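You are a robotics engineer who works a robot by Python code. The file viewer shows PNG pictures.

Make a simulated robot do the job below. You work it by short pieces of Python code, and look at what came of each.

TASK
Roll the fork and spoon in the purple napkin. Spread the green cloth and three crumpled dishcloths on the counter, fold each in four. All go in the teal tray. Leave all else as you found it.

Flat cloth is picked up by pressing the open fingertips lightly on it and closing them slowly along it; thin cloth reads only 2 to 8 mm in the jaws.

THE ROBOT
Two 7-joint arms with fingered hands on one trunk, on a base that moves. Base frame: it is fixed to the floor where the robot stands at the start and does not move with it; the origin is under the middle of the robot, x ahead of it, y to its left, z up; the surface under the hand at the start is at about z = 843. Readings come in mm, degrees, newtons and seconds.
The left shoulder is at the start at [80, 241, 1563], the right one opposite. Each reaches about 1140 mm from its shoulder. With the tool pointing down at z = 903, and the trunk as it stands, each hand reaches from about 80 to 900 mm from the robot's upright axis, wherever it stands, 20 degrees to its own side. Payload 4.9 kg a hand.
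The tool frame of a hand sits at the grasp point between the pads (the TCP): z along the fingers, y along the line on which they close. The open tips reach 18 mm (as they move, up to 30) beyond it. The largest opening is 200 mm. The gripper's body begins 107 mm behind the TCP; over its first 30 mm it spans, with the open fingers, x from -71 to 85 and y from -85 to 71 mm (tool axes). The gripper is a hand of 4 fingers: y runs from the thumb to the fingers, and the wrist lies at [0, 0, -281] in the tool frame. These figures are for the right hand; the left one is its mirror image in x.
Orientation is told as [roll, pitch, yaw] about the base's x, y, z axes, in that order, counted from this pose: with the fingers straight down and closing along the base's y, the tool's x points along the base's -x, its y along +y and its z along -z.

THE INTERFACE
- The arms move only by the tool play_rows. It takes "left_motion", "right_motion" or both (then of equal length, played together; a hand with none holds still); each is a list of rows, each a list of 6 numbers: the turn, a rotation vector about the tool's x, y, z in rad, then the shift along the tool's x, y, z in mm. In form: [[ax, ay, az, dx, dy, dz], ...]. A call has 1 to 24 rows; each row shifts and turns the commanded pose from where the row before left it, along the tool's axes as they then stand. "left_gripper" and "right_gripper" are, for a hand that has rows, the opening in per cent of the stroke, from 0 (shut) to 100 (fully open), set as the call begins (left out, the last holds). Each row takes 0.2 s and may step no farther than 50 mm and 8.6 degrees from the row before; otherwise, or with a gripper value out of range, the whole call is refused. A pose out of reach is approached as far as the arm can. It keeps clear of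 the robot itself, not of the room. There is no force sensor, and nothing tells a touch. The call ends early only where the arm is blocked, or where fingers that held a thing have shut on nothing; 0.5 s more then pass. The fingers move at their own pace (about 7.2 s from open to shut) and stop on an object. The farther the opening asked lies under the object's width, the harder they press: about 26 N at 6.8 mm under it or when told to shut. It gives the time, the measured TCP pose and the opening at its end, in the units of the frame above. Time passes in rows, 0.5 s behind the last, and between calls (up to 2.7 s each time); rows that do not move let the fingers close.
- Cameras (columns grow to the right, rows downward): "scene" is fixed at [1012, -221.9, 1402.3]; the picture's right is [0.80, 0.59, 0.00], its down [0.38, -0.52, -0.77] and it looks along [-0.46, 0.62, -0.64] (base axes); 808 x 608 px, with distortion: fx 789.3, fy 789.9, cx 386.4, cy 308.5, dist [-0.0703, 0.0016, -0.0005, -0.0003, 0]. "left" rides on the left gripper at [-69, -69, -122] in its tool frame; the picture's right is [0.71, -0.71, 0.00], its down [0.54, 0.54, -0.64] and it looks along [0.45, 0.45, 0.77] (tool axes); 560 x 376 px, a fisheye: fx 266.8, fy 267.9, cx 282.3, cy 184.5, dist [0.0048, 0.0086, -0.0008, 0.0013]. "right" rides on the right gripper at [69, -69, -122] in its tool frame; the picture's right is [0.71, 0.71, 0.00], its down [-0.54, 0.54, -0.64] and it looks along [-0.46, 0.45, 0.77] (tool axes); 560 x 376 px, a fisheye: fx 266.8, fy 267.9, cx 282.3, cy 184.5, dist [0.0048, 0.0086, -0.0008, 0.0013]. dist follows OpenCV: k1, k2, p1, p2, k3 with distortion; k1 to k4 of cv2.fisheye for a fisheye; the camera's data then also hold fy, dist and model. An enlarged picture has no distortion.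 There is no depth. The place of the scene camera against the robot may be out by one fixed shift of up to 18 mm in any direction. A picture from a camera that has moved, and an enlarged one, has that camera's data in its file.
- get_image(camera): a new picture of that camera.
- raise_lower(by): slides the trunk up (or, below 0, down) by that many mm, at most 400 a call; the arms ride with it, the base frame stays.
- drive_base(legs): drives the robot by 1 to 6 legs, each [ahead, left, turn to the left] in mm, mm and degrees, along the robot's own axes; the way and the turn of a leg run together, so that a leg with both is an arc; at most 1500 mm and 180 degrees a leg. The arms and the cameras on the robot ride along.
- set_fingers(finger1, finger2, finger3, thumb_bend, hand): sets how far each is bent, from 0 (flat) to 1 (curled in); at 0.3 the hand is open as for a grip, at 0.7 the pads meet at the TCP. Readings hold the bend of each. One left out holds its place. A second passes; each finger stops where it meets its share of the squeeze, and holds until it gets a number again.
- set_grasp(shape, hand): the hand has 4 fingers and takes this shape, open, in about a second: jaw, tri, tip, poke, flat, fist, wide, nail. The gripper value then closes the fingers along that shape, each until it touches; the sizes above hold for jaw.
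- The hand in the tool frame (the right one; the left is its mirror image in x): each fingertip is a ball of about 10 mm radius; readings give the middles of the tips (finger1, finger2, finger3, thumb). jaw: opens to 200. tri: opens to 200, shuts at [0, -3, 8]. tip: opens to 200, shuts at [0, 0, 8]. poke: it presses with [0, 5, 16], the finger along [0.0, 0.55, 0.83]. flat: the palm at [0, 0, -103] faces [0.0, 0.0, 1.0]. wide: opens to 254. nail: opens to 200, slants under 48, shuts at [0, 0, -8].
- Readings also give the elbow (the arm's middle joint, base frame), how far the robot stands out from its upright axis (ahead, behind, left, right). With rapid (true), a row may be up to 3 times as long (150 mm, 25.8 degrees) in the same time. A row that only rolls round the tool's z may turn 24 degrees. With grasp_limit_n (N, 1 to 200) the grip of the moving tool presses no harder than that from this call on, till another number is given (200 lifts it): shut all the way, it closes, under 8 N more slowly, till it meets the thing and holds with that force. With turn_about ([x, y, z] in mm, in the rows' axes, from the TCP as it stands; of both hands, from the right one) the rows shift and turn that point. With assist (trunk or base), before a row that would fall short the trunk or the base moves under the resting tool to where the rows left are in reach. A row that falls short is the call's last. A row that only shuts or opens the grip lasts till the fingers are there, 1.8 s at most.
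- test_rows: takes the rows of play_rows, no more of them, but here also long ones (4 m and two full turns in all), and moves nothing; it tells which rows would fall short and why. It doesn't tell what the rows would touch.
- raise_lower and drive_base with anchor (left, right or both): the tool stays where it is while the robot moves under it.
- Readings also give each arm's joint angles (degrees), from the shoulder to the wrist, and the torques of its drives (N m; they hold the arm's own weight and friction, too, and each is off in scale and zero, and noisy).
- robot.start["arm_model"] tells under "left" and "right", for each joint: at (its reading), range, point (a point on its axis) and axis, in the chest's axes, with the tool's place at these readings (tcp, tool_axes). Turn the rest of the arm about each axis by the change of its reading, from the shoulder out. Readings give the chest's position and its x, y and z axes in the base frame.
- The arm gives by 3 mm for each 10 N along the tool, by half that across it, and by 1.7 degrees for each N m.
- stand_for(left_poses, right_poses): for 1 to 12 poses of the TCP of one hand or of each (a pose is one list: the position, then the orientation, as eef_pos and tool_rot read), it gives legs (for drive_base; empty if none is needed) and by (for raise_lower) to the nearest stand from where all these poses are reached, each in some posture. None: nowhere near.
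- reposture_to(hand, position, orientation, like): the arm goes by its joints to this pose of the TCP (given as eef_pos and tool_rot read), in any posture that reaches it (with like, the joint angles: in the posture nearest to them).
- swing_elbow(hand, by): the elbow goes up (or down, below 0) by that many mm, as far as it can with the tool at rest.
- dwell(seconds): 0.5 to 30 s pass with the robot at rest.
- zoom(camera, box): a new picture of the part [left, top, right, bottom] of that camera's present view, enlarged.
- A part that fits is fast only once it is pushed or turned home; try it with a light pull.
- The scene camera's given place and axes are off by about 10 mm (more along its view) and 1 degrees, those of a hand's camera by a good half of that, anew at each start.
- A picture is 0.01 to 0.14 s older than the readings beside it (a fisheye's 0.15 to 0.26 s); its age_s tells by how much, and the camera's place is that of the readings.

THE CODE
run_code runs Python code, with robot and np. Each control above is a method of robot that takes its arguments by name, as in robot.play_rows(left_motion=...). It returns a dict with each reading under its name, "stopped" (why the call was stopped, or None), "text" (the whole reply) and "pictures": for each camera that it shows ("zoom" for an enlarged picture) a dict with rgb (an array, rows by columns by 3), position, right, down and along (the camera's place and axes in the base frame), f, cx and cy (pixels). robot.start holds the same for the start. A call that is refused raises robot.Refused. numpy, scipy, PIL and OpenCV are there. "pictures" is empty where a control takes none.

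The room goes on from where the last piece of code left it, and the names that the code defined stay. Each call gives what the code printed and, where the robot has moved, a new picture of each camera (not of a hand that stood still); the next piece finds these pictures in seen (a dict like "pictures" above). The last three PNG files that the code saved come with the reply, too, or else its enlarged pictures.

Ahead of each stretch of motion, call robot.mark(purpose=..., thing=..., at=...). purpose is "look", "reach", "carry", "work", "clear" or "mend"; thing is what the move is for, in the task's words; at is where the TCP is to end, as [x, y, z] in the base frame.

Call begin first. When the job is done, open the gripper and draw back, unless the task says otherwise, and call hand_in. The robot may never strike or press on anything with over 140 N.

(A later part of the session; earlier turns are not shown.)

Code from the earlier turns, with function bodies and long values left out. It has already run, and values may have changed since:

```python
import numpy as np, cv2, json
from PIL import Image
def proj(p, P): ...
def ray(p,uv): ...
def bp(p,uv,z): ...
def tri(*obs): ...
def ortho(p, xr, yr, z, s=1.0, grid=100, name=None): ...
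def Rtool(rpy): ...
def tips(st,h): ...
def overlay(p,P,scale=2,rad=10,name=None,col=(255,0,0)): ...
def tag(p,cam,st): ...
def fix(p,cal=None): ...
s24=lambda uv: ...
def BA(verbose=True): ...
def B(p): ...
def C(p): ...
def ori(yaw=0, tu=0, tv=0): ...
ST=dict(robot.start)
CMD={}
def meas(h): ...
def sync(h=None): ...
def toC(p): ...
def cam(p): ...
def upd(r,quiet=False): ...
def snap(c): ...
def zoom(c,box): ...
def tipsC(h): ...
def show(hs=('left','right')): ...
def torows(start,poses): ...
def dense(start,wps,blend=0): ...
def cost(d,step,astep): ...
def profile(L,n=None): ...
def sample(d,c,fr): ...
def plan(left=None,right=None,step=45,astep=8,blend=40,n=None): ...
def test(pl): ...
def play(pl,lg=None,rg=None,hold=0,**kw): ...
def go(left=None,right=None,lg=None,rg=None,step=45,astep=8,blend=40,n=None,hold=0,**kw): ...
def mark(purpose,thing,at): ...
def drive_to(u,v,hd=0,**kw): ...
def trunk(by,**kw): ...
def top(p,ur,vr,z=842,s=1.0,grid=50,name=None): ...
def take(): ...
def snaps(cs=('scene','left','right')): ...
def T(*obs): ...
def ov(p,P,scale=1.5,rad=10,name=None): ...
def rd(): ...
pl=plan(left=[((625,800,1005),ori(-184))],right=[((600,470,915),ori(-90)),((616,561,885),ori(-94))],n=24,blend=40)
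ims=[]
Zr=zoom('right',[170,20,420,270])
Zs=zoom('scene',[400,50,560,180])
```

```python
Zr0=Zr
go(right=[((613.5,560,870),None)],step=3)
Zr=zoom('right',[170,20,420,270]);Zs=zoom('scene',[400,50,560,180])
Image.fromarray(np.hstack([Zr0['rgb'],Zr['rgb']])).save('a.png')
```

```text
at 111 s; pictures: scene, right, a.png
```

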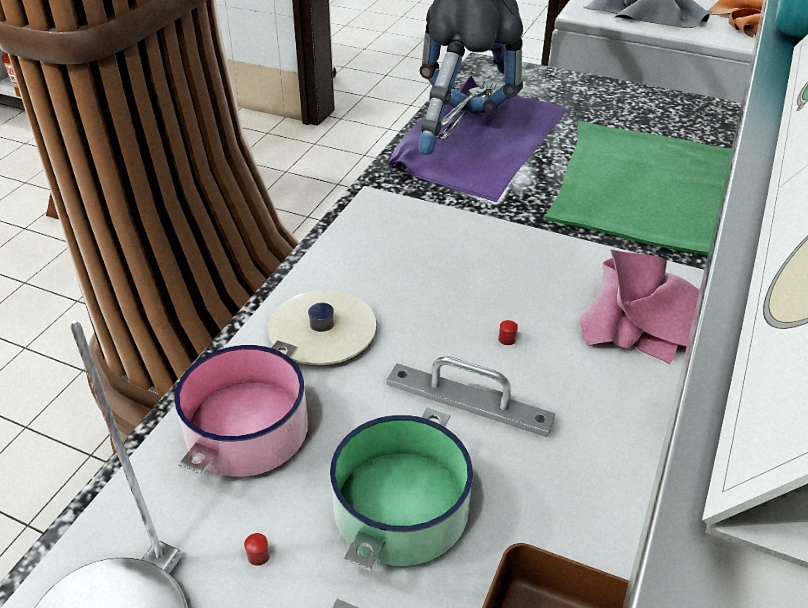

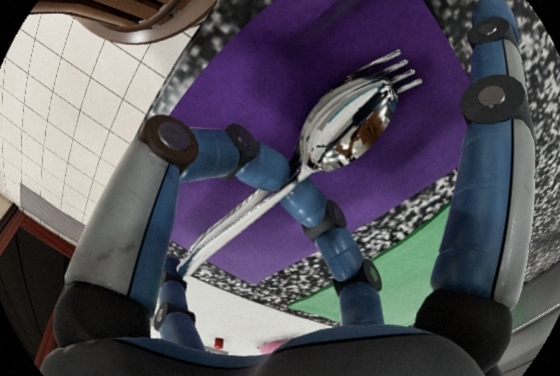

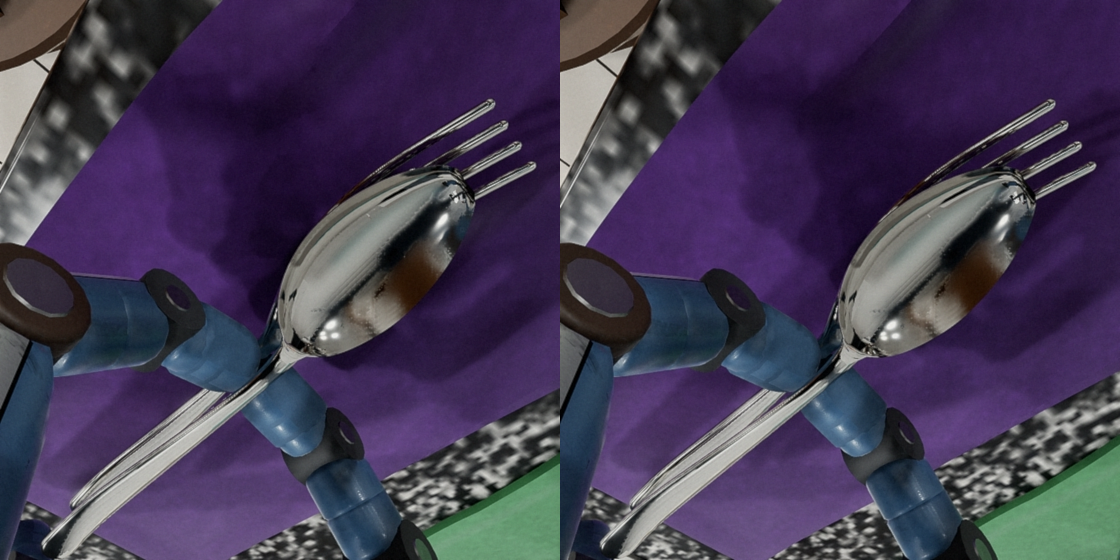

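```python
pl=plan(right=[((614,550,878),ori(-88)),((619,510,878),ori(-8)),((619,508,866),ori(-4))],step=8,astep=4.5,blend=10)
print(len(pl['right']));test(pl);play(pl)
go(right=[((619,508,847),None)],step=5);rd()
mark('clear','fork and spoon',(619,508,900))
go(right=[((619,508,847),None)],rg=13)
go(right=[((619,508,895),None)],step=14);rd()
Zr=zoom('right',[130,0,450,320]);Zs=zoom('scene',[360,40,600,230]);Zl=zoom('left',[90,110,290,310])
```

```text
22
every row is in reach
right fingertips at the last pose, as now bent (base frame): [[357.0, 608.0, 873.0], [493.0, 638.0, 875.0], [631.0, 650.0, 873.0], [496.0, 620.0, 875.0]]
left [ 624.7  800.2 1005.8] err [-0.3  0.2  0.8] w 26.5 [[-146.0, -0.4, -13.4], [-0.3, 23.2, 8.0], [146.2, -0.5, -13.0], [0.1, -22.8, 8.1]] [0.0, 0.65, 0.0, 0.65]
right [619.  507.3 848.5] err [-0.  -0.7  1.5] w 122.2 [[136.8, 0.6, -5.6], [-0.6, 9.9, -8.2], [-138.2, 0.2, -7.9], [1.2, -10.7, -8.3]] [0.1, 0.75, 0.1, 0.65]
left [ 624.8  800.2 1005.8] err [-0.2  0.2  0.8] w 26.5 [[-146.0, -0.4, -13.4], [-0.3, 23.2, 8.0], [146.2, -0.5, -13.0], [0.1, -22.8, 8.1]] [0.0, 0.65, 0.0, 0.65]
right [619.2 508.  895.4] err [0.2 0.  0.4] w 24.8 [[144.8, 0.4, -11.9], [-0.4, 22.3, -8.1], [-146.5, 0.1, -13.1], [-0.2, -22.3, -8.0]] [0.0, 0.71, 0.0, 0.6]
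at 121 s; pictures: scene, right, 164_zoom.png, 165_zoom.png, 166_zoom.png
```

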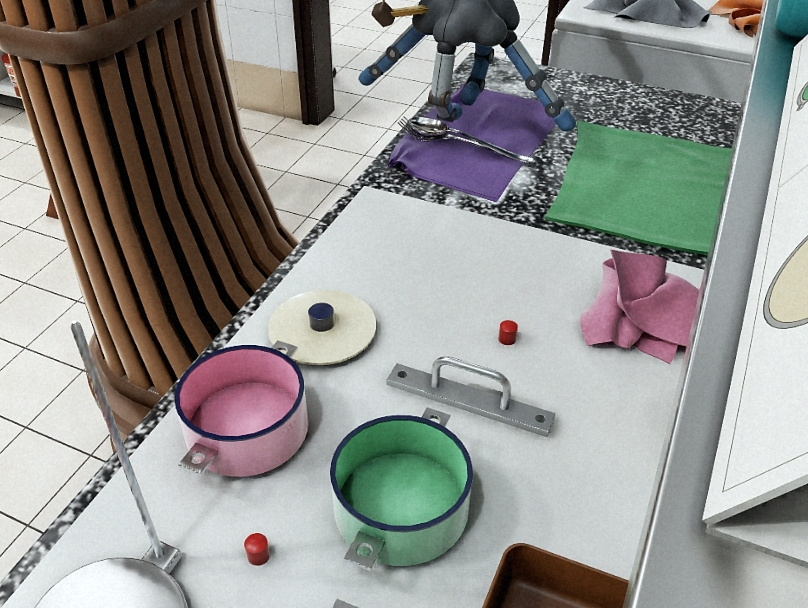

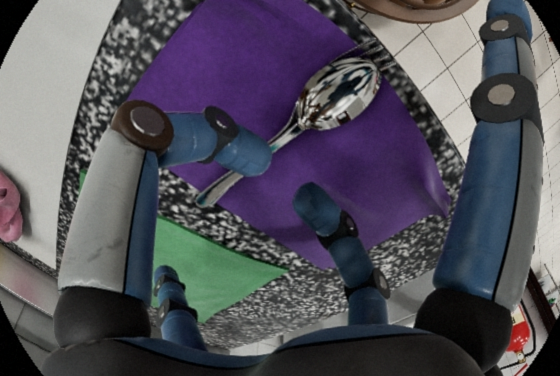

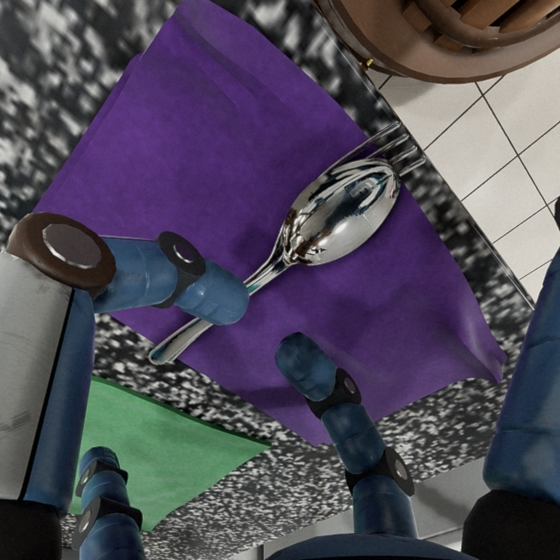

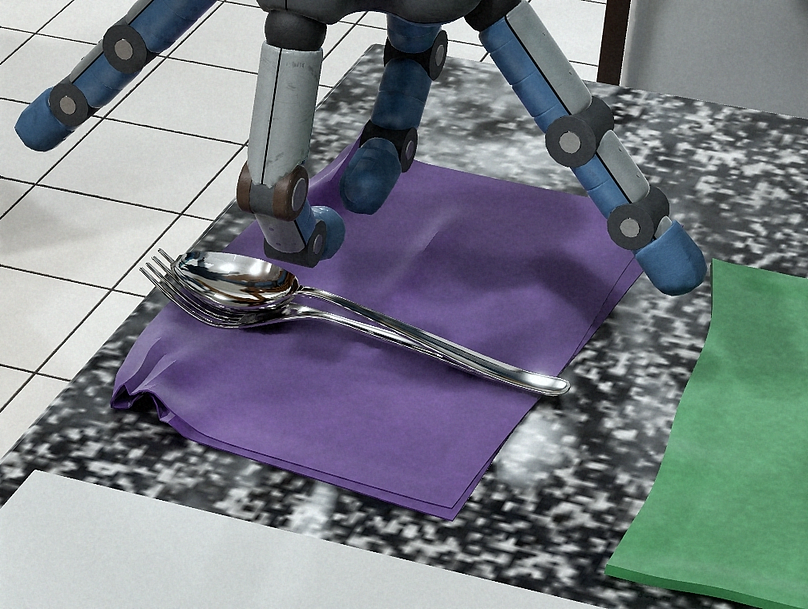

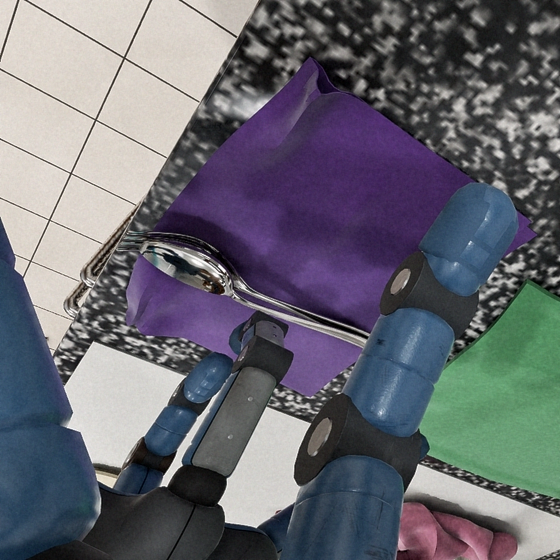

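```python
a=top(Zl,(500,780),(380,740),843,2.2,grid=20);b=top(Zr,(500,780),(380,740),843,2.2,grid=20);c=top(Zs,(500,780),(380,740),843,2.2,grid=20)
d=top(Zr,(500,780),(380,740),860,2.2,grid=20)
Image.fromarray(np.vstack([np.hstack([a,b]),np.hstack([c,d])])).save('a.png')
```

```text
at 121 s; pictures: a.png
```

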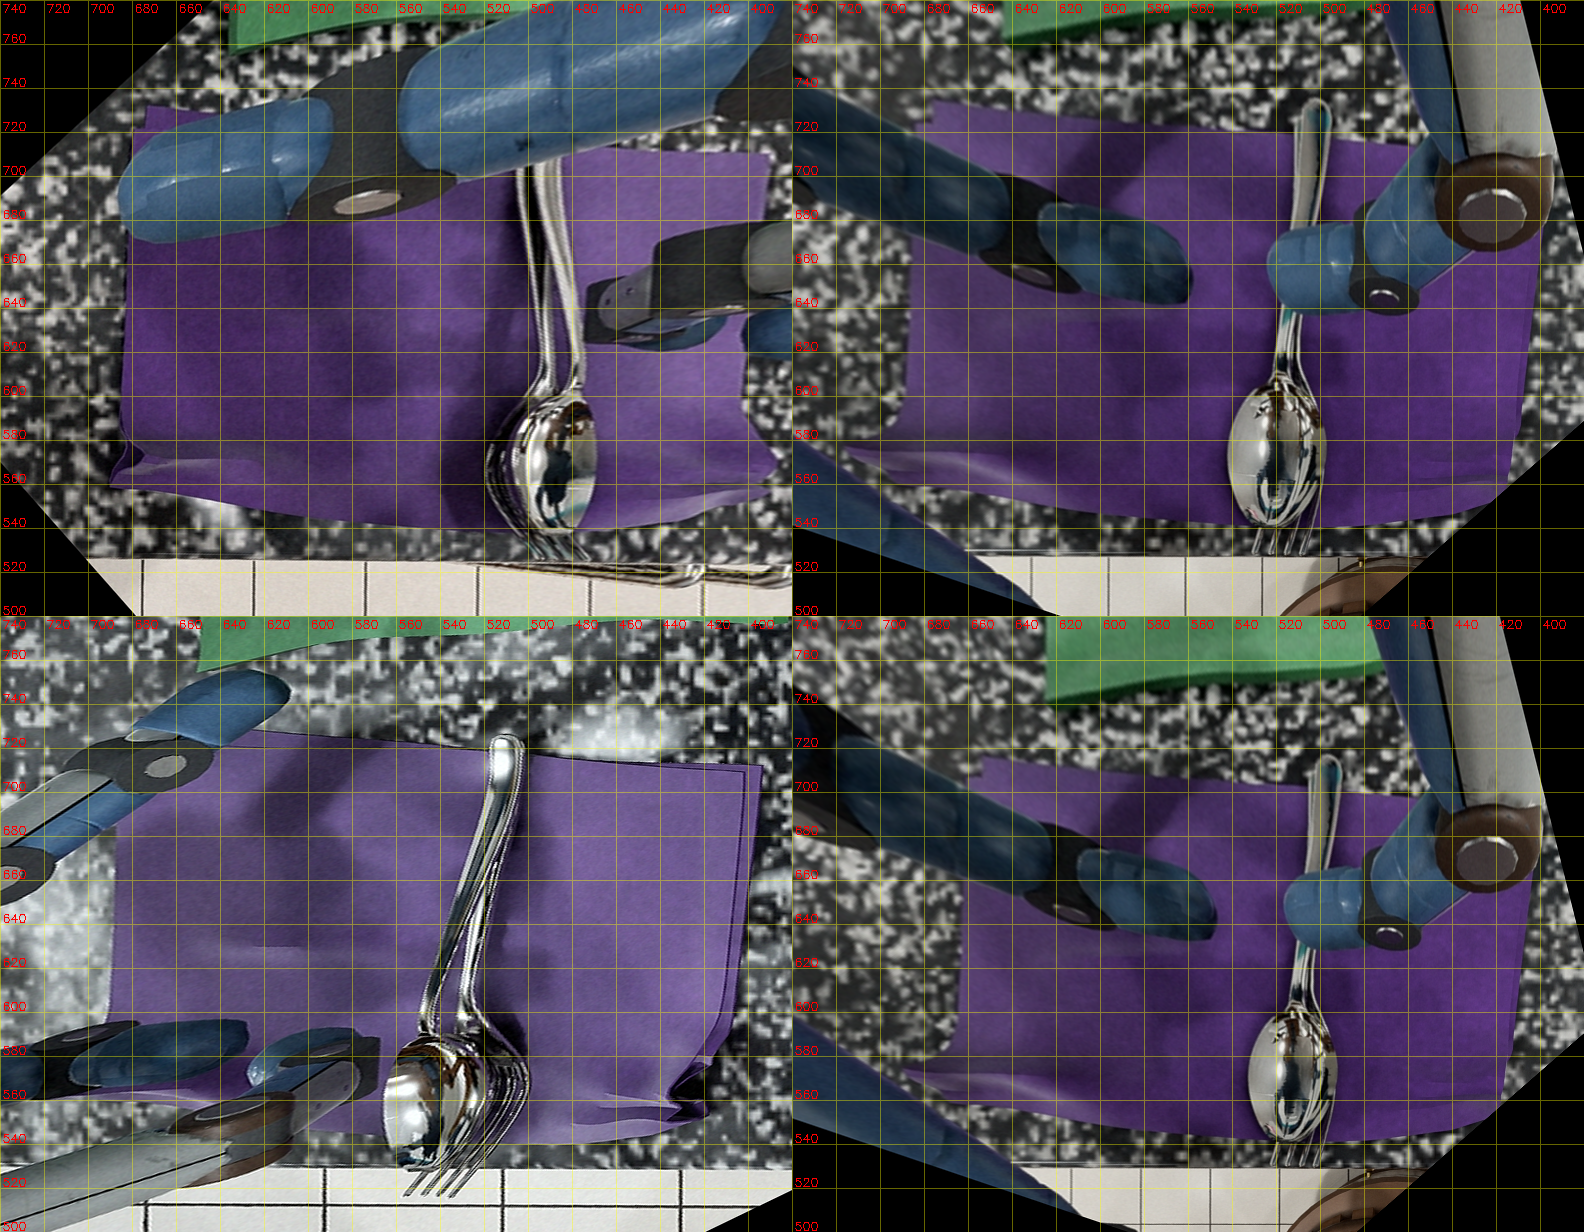

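```python
sync('right')
mark('reach','purple napkin',(612,432,858))
upd(robot.set_grasp(shape='tip',hand='right'))
go(right=[((612,445,895),ori(-4)),((612,432,882),ori(-4))],rg=14.5,n=24,grasp_limit_n=200)
if ST['right_width']>32: go(right=[(CMD['right'][0],None)],rg=14.5)
def gap(h):
    f=np.array(ST[h+'_fingertips']);return round(float(np.linalg.norm(f[1]-f[3])),1)
def idle_up(h): upd(robot.set_fingers(finger1=0.0,finger3=0.0,hand=h))
go(right=[((612,432,858),None)],step=8);rd()
mark('work','purple napkin',(612,530,885))
go(right=[((612,432,858),None)],rg=0);rd()
idle_up('right')
go(right=[((612,440,880),None),((612,470,900),None)],step=9,blend=16);rd();print(gap('right'))
Zr=zoom('right',[130,0,450,320]);Zs=zoom('scene',[360,40,600,230]);Zl=zoom('left',[90,110,290,310])
```

```text
left [ 624.7  799.6 1006.1] err [-0.3 -0.4  1.1] w 26.5 [[-146.0, -0.4, -13.4], [-0.3, 23.2, 8.0], [146.2, -0.5, -13.0], [0.1, -22.8, 8.1]] [0.0, 0.65, 0.0, 0.65]
right [611.5 431.7 859. ] err [-0.5 -0.3  1. ] w 30.0 [[146.6, 0.3, -12.3], [-0.6, 23.8, 7.1], [-146.5, 0.1, -13.1], [-0.8, -24.3, 8.1]] [0.0, 0.65, 0.0, 0.64]
left [ 624.6  799.7 1005.9] err [-0.4 -0.3  0.9] w 26.5 [[-146.0, -0.4, -13.4], [-0.3, 23.2, 8.0], [146.2, -0.5, -13.0], [0.1, -22.8, 8.1]] [0.0, 0.65, 0.0, 0.65]
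right [611.4 432.  860.1] err [-0.6  0.   2.1] w 0.0 [[132.5, -0.1, -2.7], [0.1, 11.9, 8.5], [-131.4, 0.1, -2.2], [-0.1, -7.2, 8.8]] [0.15, 0.69, 0.15, 0.7]
left [ 624.4  799.6 1006.1] err [-0.6 -0.4  1.1] w 26.5 [[-146.0, -0.4, -13.4], [-0.3, 23.2, 8.0], [146.2, -0.5, -13.0], [0.1, -22.8, 8.1]] [0.0, 0.65, 0.0, 0.65]
right [611.6 469.8 899.8] err [-0.4 -0.2 -0.2] w 126.0 [[139.8, -0.7, -9.8], [0.1, 11.9, 8.5], [-140.0, -0.5, -10.2], [-0.1, -7.2, 8.8]] [0.04, 0.69, 0.02, 0.7]
19.1
at 133 s; pictures: scene, right, 174_zoom.png, 175_zoom.png, 176_zoom.png
```

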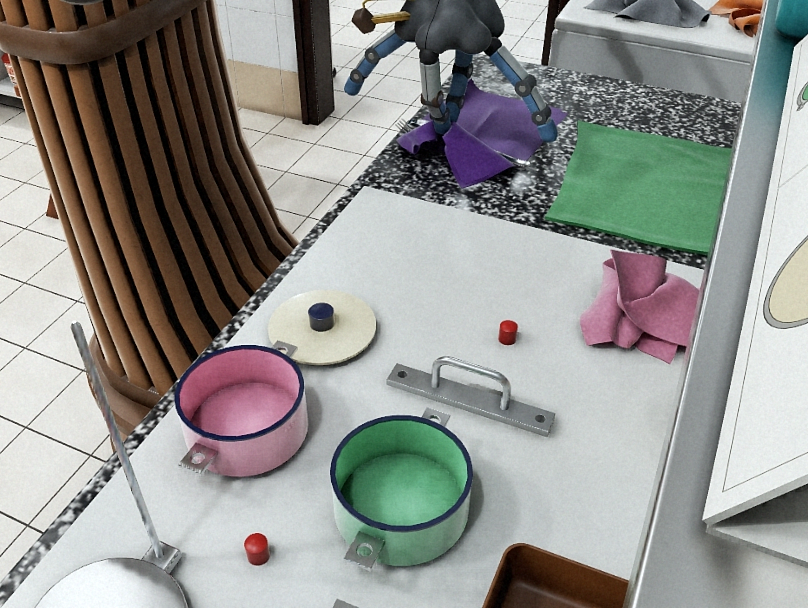

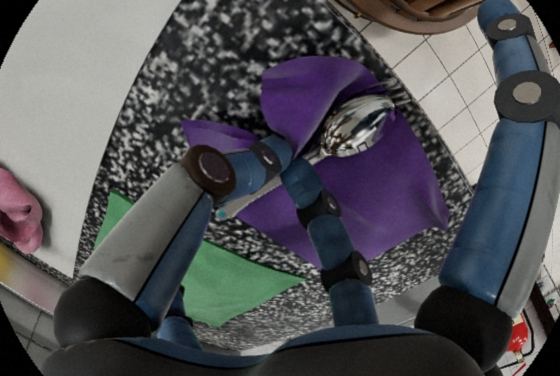

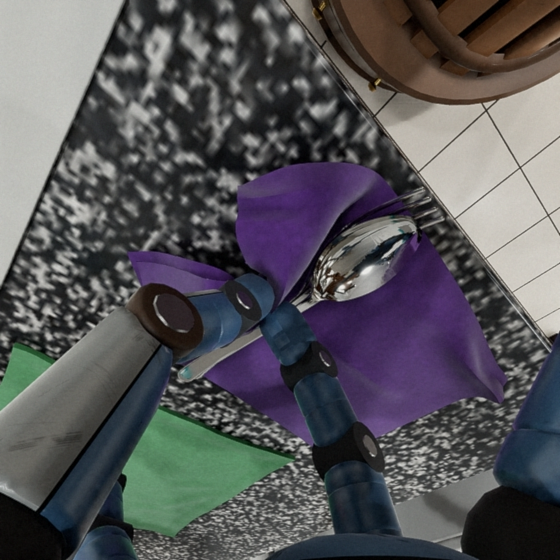

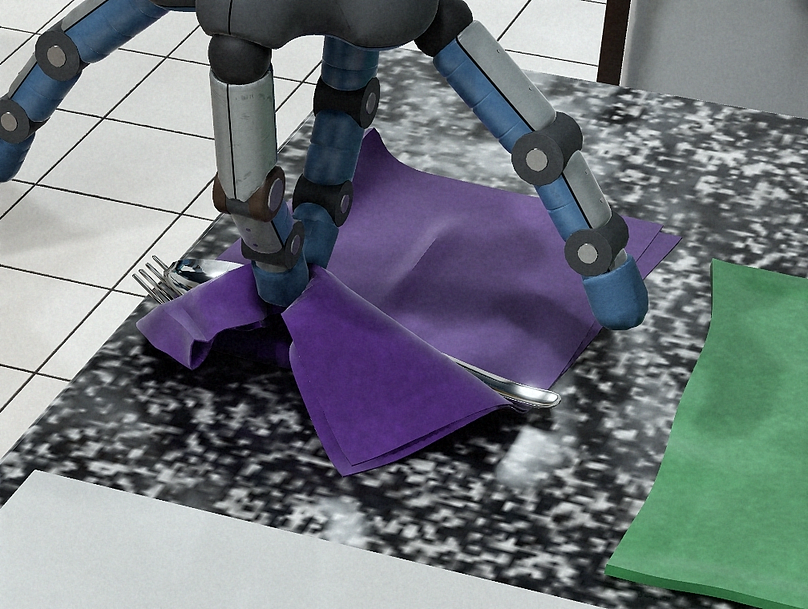

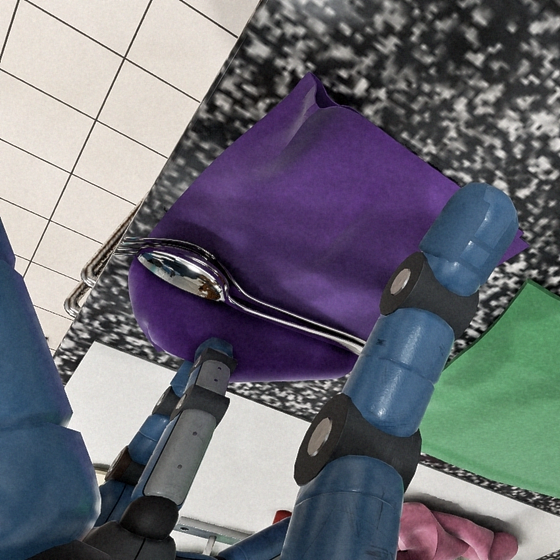

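```python
go(right=[((612,500,905),None),((612,528,893),None),((612,542,876),None)],step=9,blend=16);rd();print(gap('right'))
Zr=zoom('right',[130,0,450,320]);Zs=zoom('scene',[360,40,600,230]);Zl=zoom('left',[90,110,290,310])
```

```text
left [ 624.3  800.  1005.9] err [-0.7  0.   0.9] w 26.5 [[-146.0, -0.4, -13.4], [-0.3, 23.2, 8.0], [146.2, -0.5, -13.0], [0.1, -22.8, 8.1]] [0.0, 0.65, 0.0, 0.65]
right [611.2 542.3 876.7] err [-0.8  0.3  0.7] w 126.0 [[139.8, -0.7, -9.8], [0.1, 11.9, 8.5], [-140.0, -0.5, -10.2], [-0.1, -7.2, 8.8]] [0.04, 0.69, 0.02, 0.7]
19.1
at 136 s; pictures: scene, right, 179_zoom.png, 180_zoom.png, 181_zoom.png
```

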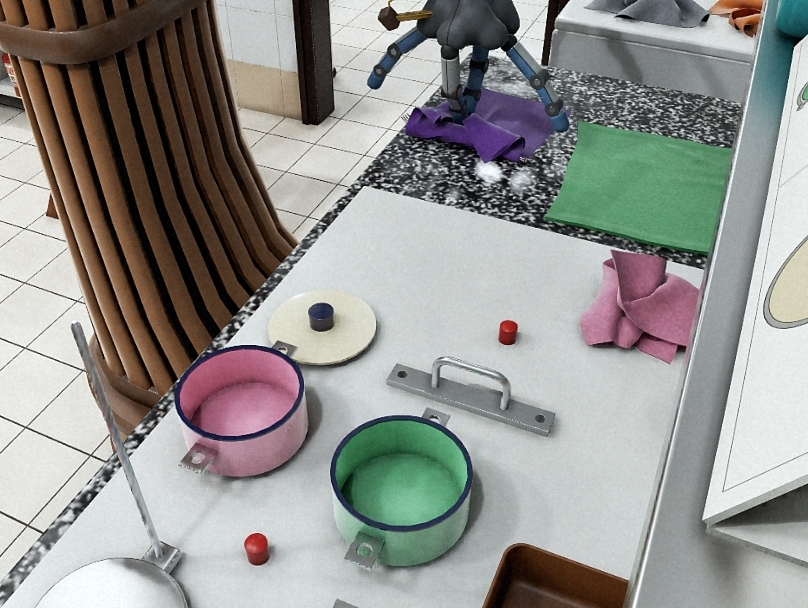

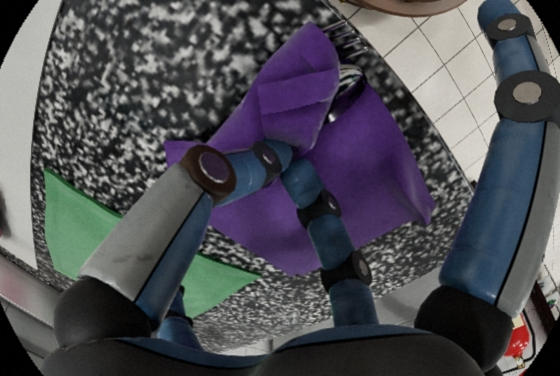

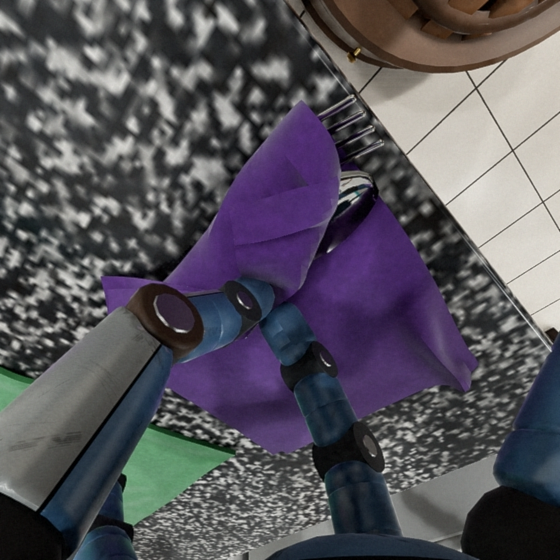

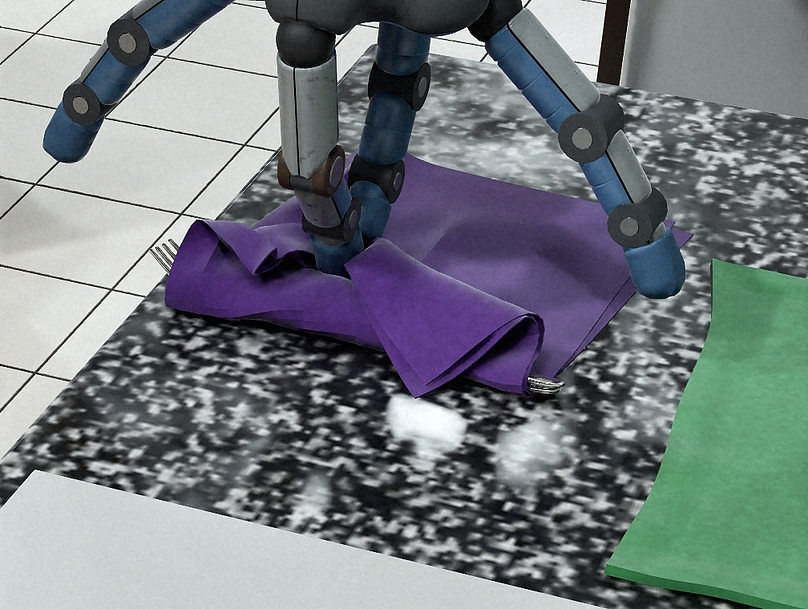

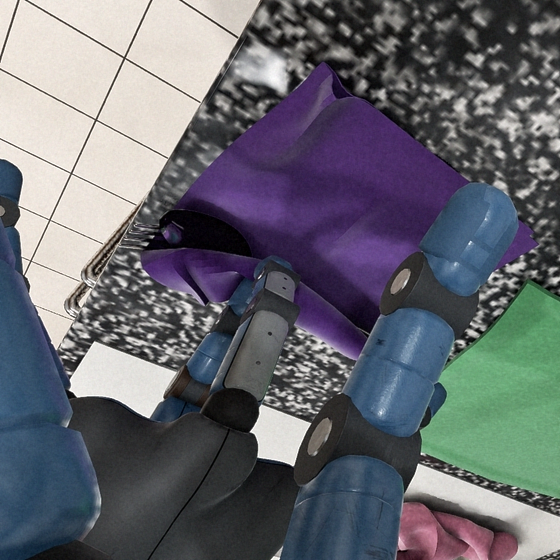

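```python
a=top(Zl,(500,780),(420,740),843,2.4,grid=20);b=top(Zr,(500,780),(420,740),843,2.4,grid=20);c=top(Zs,(500,780),(420,740),843,2.4,grid=20)
d=top(Zr,(500,780),(420,740),862,2.4,grid=20)
Image.fromarray(np.vstack([np.hstack([a,b]),np.hstack([c,d])])).save('a.png')
z=zoom('left',[125,165,215,255]);im=z['rgb'].astype(float)/255;Image.fromarray((im**0.55*255).astype(np.uint8)).save('b.png')
z=zoom('right',[250,40,380,170]);im=z['rgb'].astype(float)/255;Image.fromarray((im**0.55*255).astype(np.uint8)).save('c.png')
```

```text
at 136 s; pictures: a.png, b.png, c.png
```

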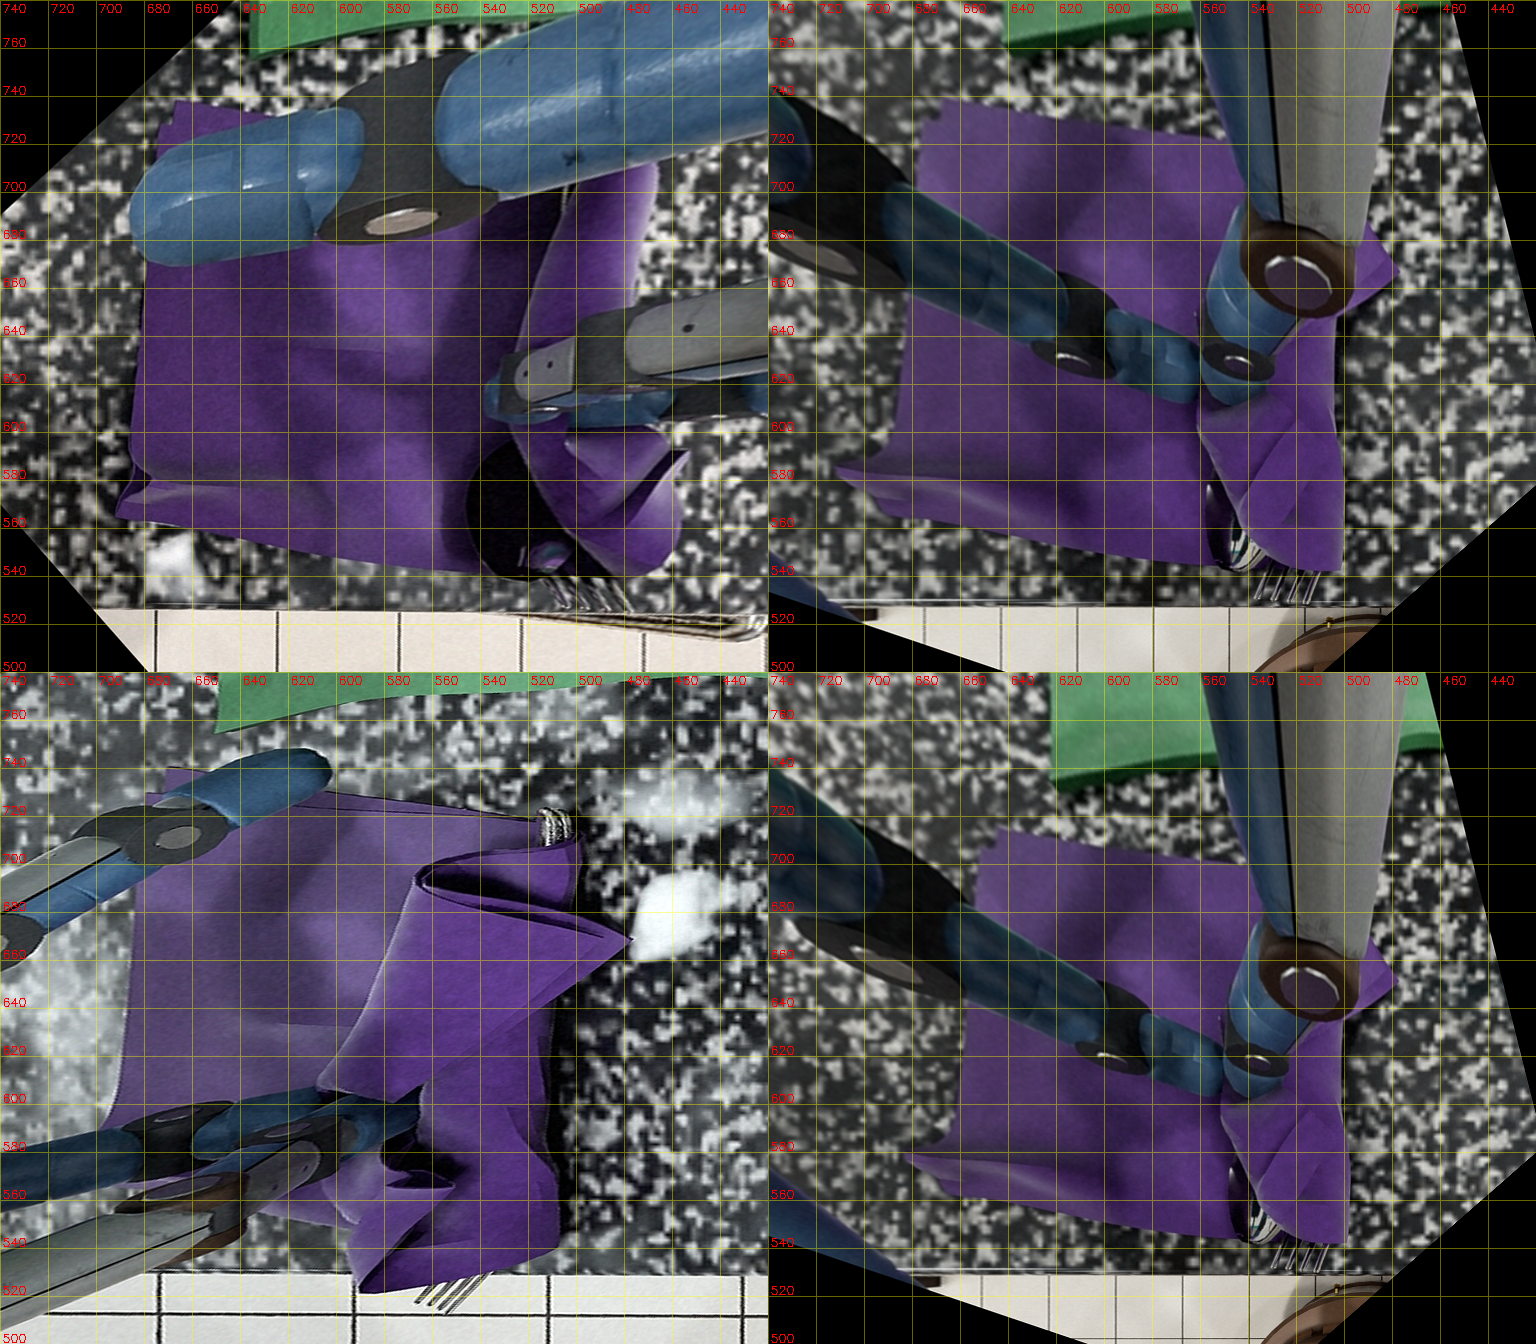

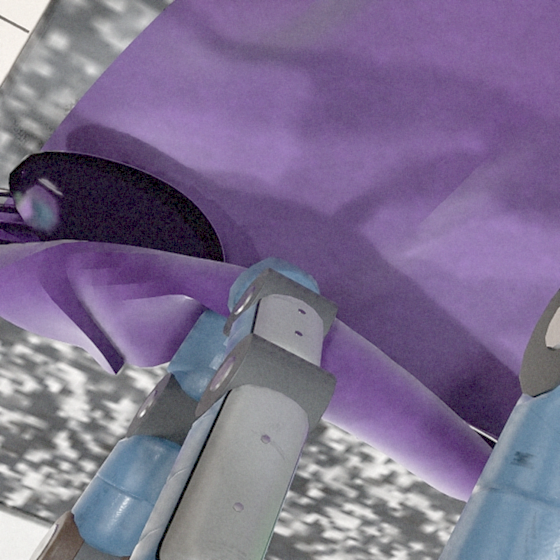

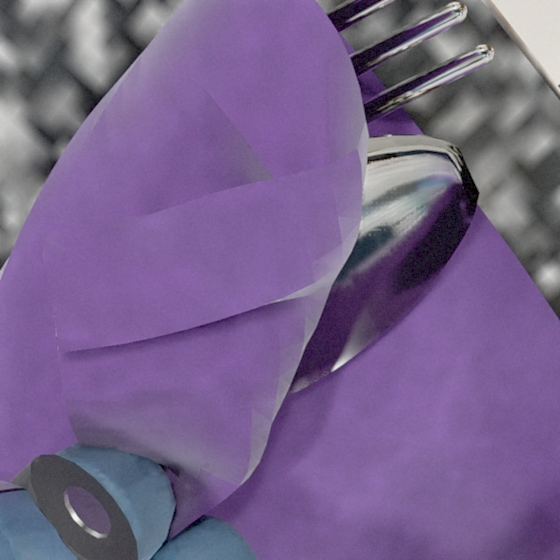

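```python
go(right=[((616,556,866),None)],step=6)
mark('clear','purple napkin',(660,520,915))
go(right=[((616,558,866),None)],rg=11)
go(right=[((618,575,872),None),((630,570,905),None),((660,520,920),None)],step=14,blend=14,rg=16);rd()
Zr=zoom('right',[160,0,480,320]);Zs=zoom('scene',[360,40,600,230]);Zl=zoom('left',[90,110,290,310])
```

```text
left [ 624.2  800.2 1005.9] err [-0.8  0.2  0.9] w 26.5 [[-146.0, -0.4, -13.4], [-0.3, 23.2, 8.0], [146.2, -0.5, -13.0], [0.1, -22.8, 8.1]] [0.0, 0.65, 0.0, 0.65]
right [659.4 519.9 920.3] err [-0.6 -0.1  0.3] w 32.5 [[145.8, 0.1, -13.4], [0.3, 26.3, 8.0], [-145.7, 0.3, -11.3], [0.0, -25.5, 7.4]] [0.0, 0.64, 0.0, 0.64]
at 140 s; pictures: scene, right, 188_zoom.png, 189_zoom.png, 190_zoom.png
```

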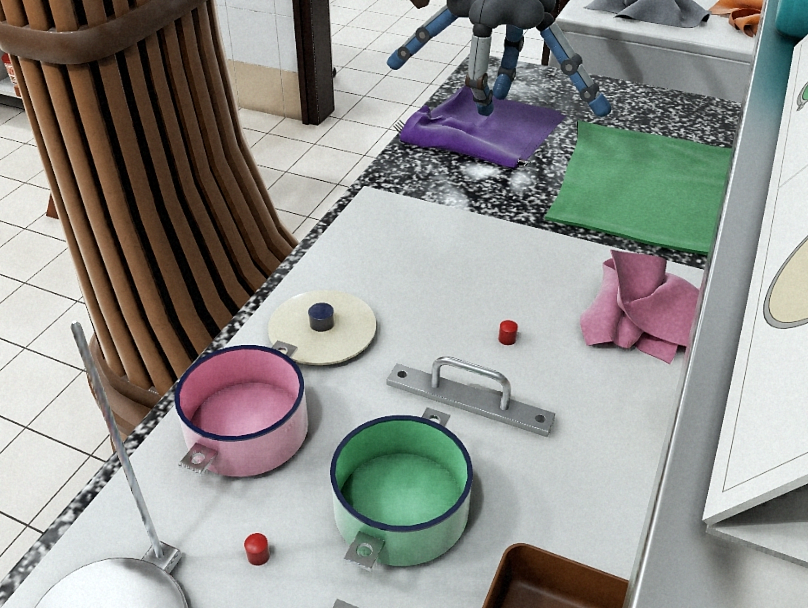

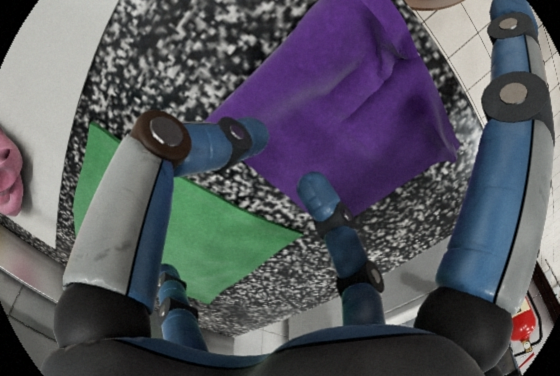

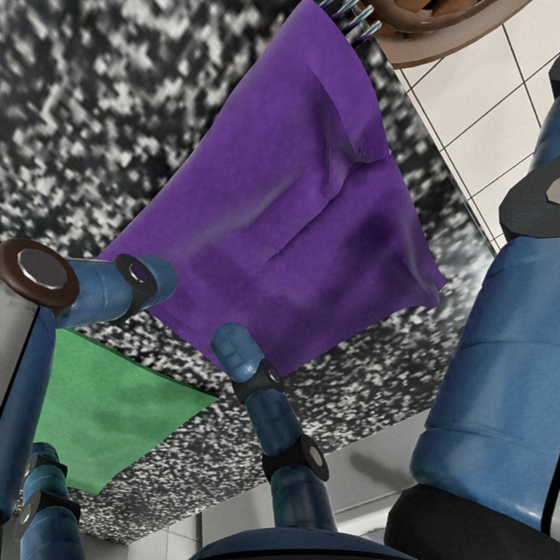

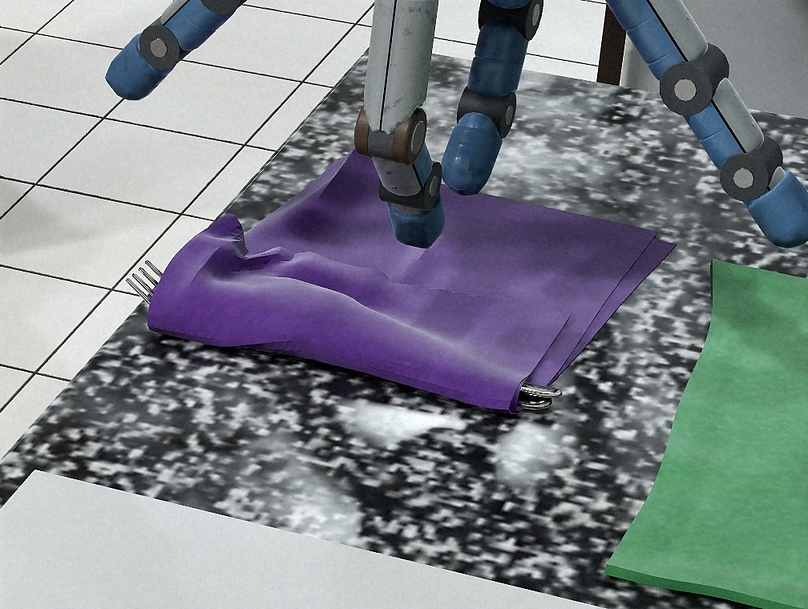

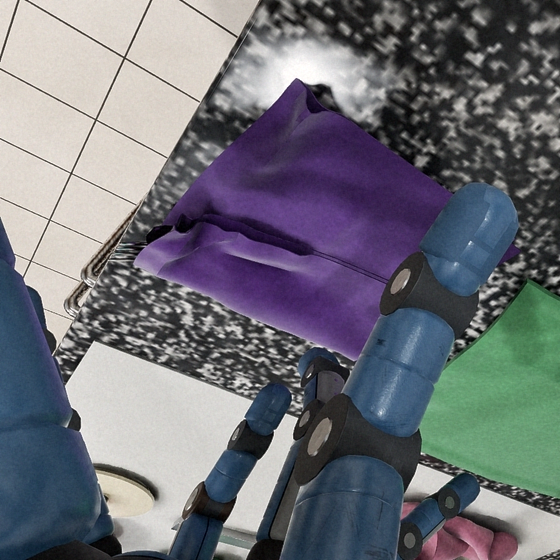

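```python
a=top(Zl,(500,780),(420,740),843,2.4,grid=20);b=top(Zr,(500,780),(420,740),843,2.4,grid=20);c=top(Zs,(500,780),(420,740),843,2.4,grid=20)
d=top(Zl,(500,780),(420,740),862,2.4,grid=20)
im=np.vstack([np.hstack([a,b]),np.hstack([c,d])])
def gam(im,g=0.7): return ((im/255.)**g*255).astype(np.uint8)
Image.fromarray(gam(im)).save('a.png')
```

```text
at 140 s; pictures: a.png
```

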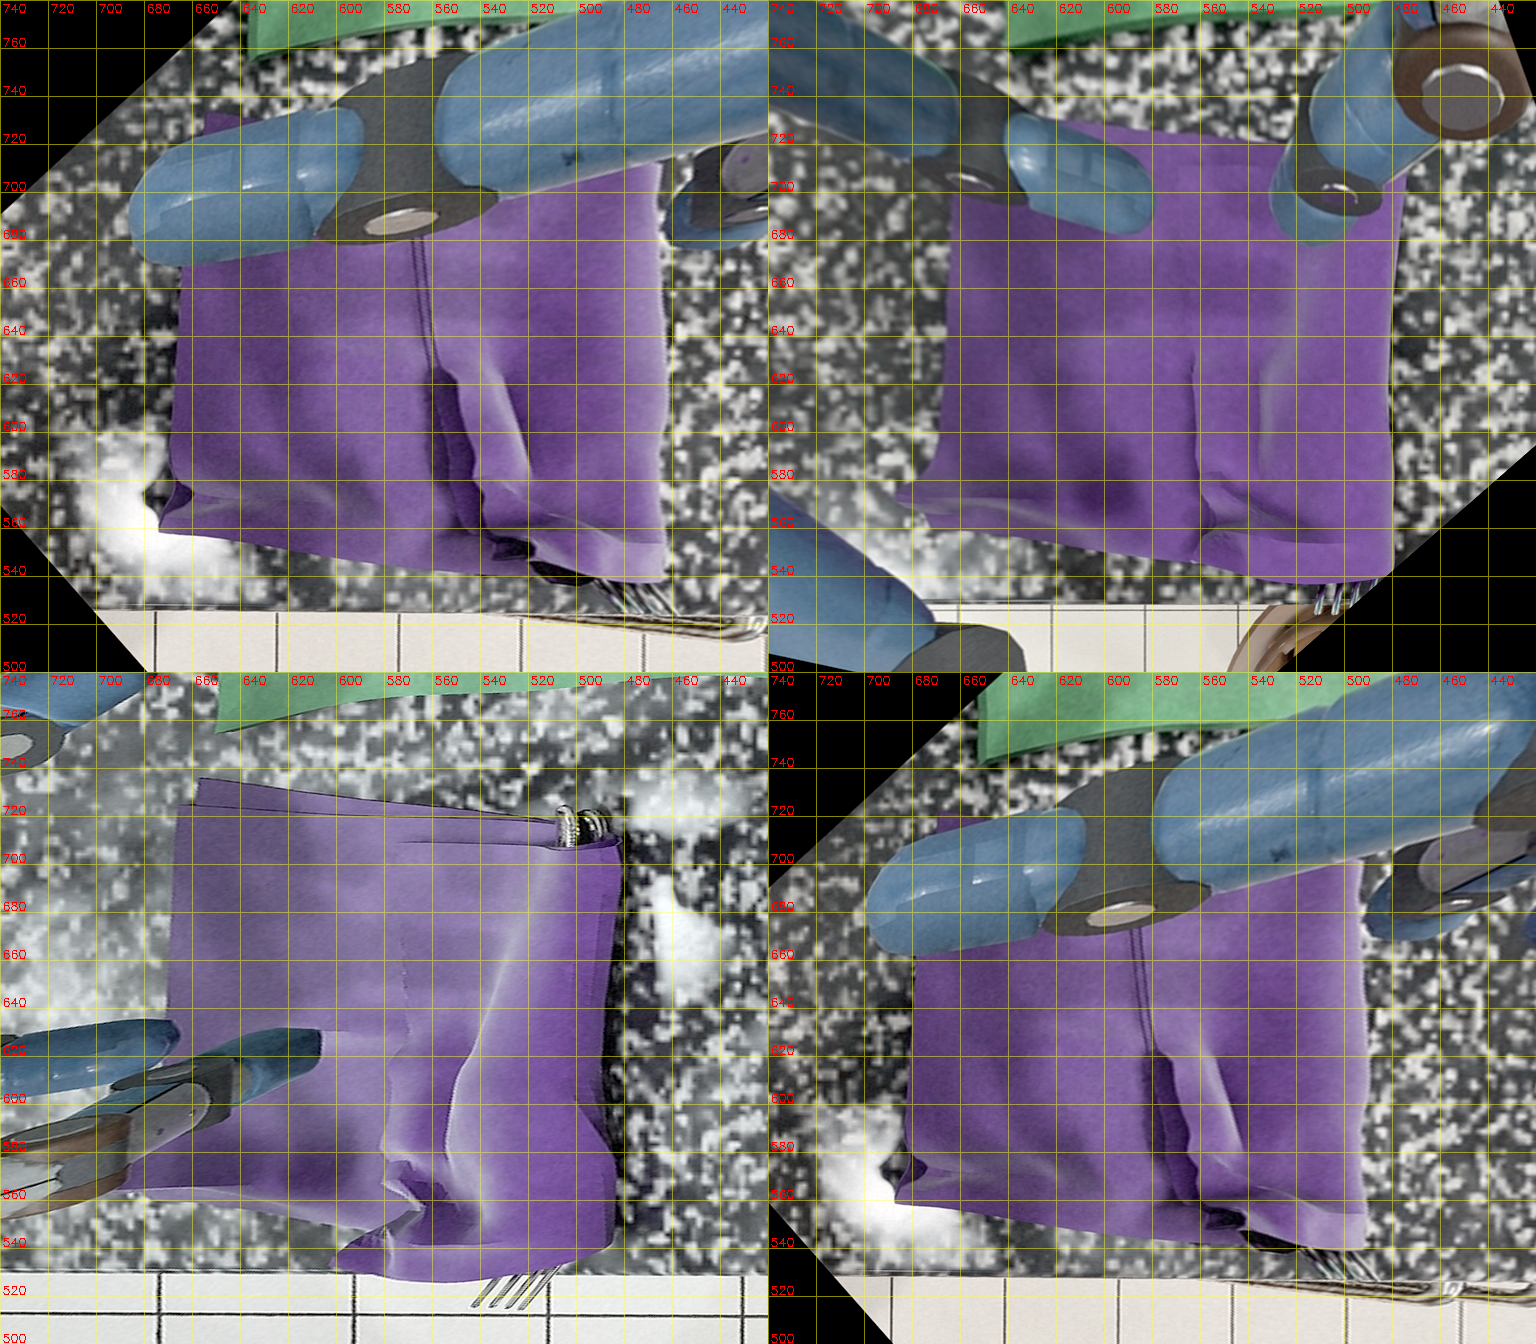

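```python
sync()
mark('reach','purple napkin',(618,643,858))
pl=plan(left=[((618,660,915),ori(-184)),((618,643,875),ori(-184))],right=[((640,270,975),ori(30))],step=30,blend=40);test(pl)
play(pl,lg=14.5)
go(left=[((618,643,858),None)],step=8);rd()
mark('work','purple napkin',(614,470,870))
go(left=[((618,643,858),None)],lg=0);print(gap('left'))
idle_up('left')
go(left=[((618,632,885),None),((617,590,925),None),((616,545,935),None)],step=14,blend=30);rd();print(gap('left'))
Zs=zoom('scene',[360,40,600,230]);Zr=zoom('right',[180,140,380,340])
```

```text
every row is in reach
left fingertips at the last pose, as now bent (base frame): [[320.0, 740.0, 887.0], [468.0, 738.0, 867.0], [609.0, 783.0, 888.0], [461.0, 784.0, 867.0]]
right fingertips at the last pose, as now bent (base frame): [[457.0, 304.0, 986.0], [548.0, 421.0, 966.0], [672.0, 499.0, 986.0], [582.0, 383.0, 966.0]]
left [618.7 642.1 859.7] err [ 0.7 -0.9  1.7] w 29.5 [[-146.0, -0.4, -13.4], [-0.2, 24.4, 7.6], [146.2, -0.5, -13.0], [0.4, -24.0, 8.0]] [0.0, 0.64, 0.0, 0.64]
right [638.6 269.6 974. ] err [-1.4 -0.4 -1. ] w 32.5 [[145.8, 0.1, -13.4], [0.3, 26.3, 8.0], [-145.7, 0.3, -11.3], [0.0, -25.5, 7.4]] [0.0, 0.64, 0.0, 0.64]
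17.5
left [616.3 543.9 935.1] err [ 0.3 -1.1  0.1] w 125.5 [[-139.3, -0.5, -10.3], [0.1, 10.4, 10.3], [139.2, 0.1, -9.9], [0.6, -7.1, 10.7]] [0.1, 0.68, 0.01, 0.7]
right [638.6 269.5 973.9] err [-1.4 -0.5 -1.1] w 32.5 [[145.8, 0.1, -13.4], [0.3, 26.3, 8.0], [-145.7, 0.3, -11.3], [0.0, -25.5, 7.4]] [0.0, 0.64, 0.0, 0.64]
17.5
at 150 s; pictures: scene, right, left, 198_zoom.png, 199_zoom.png
```

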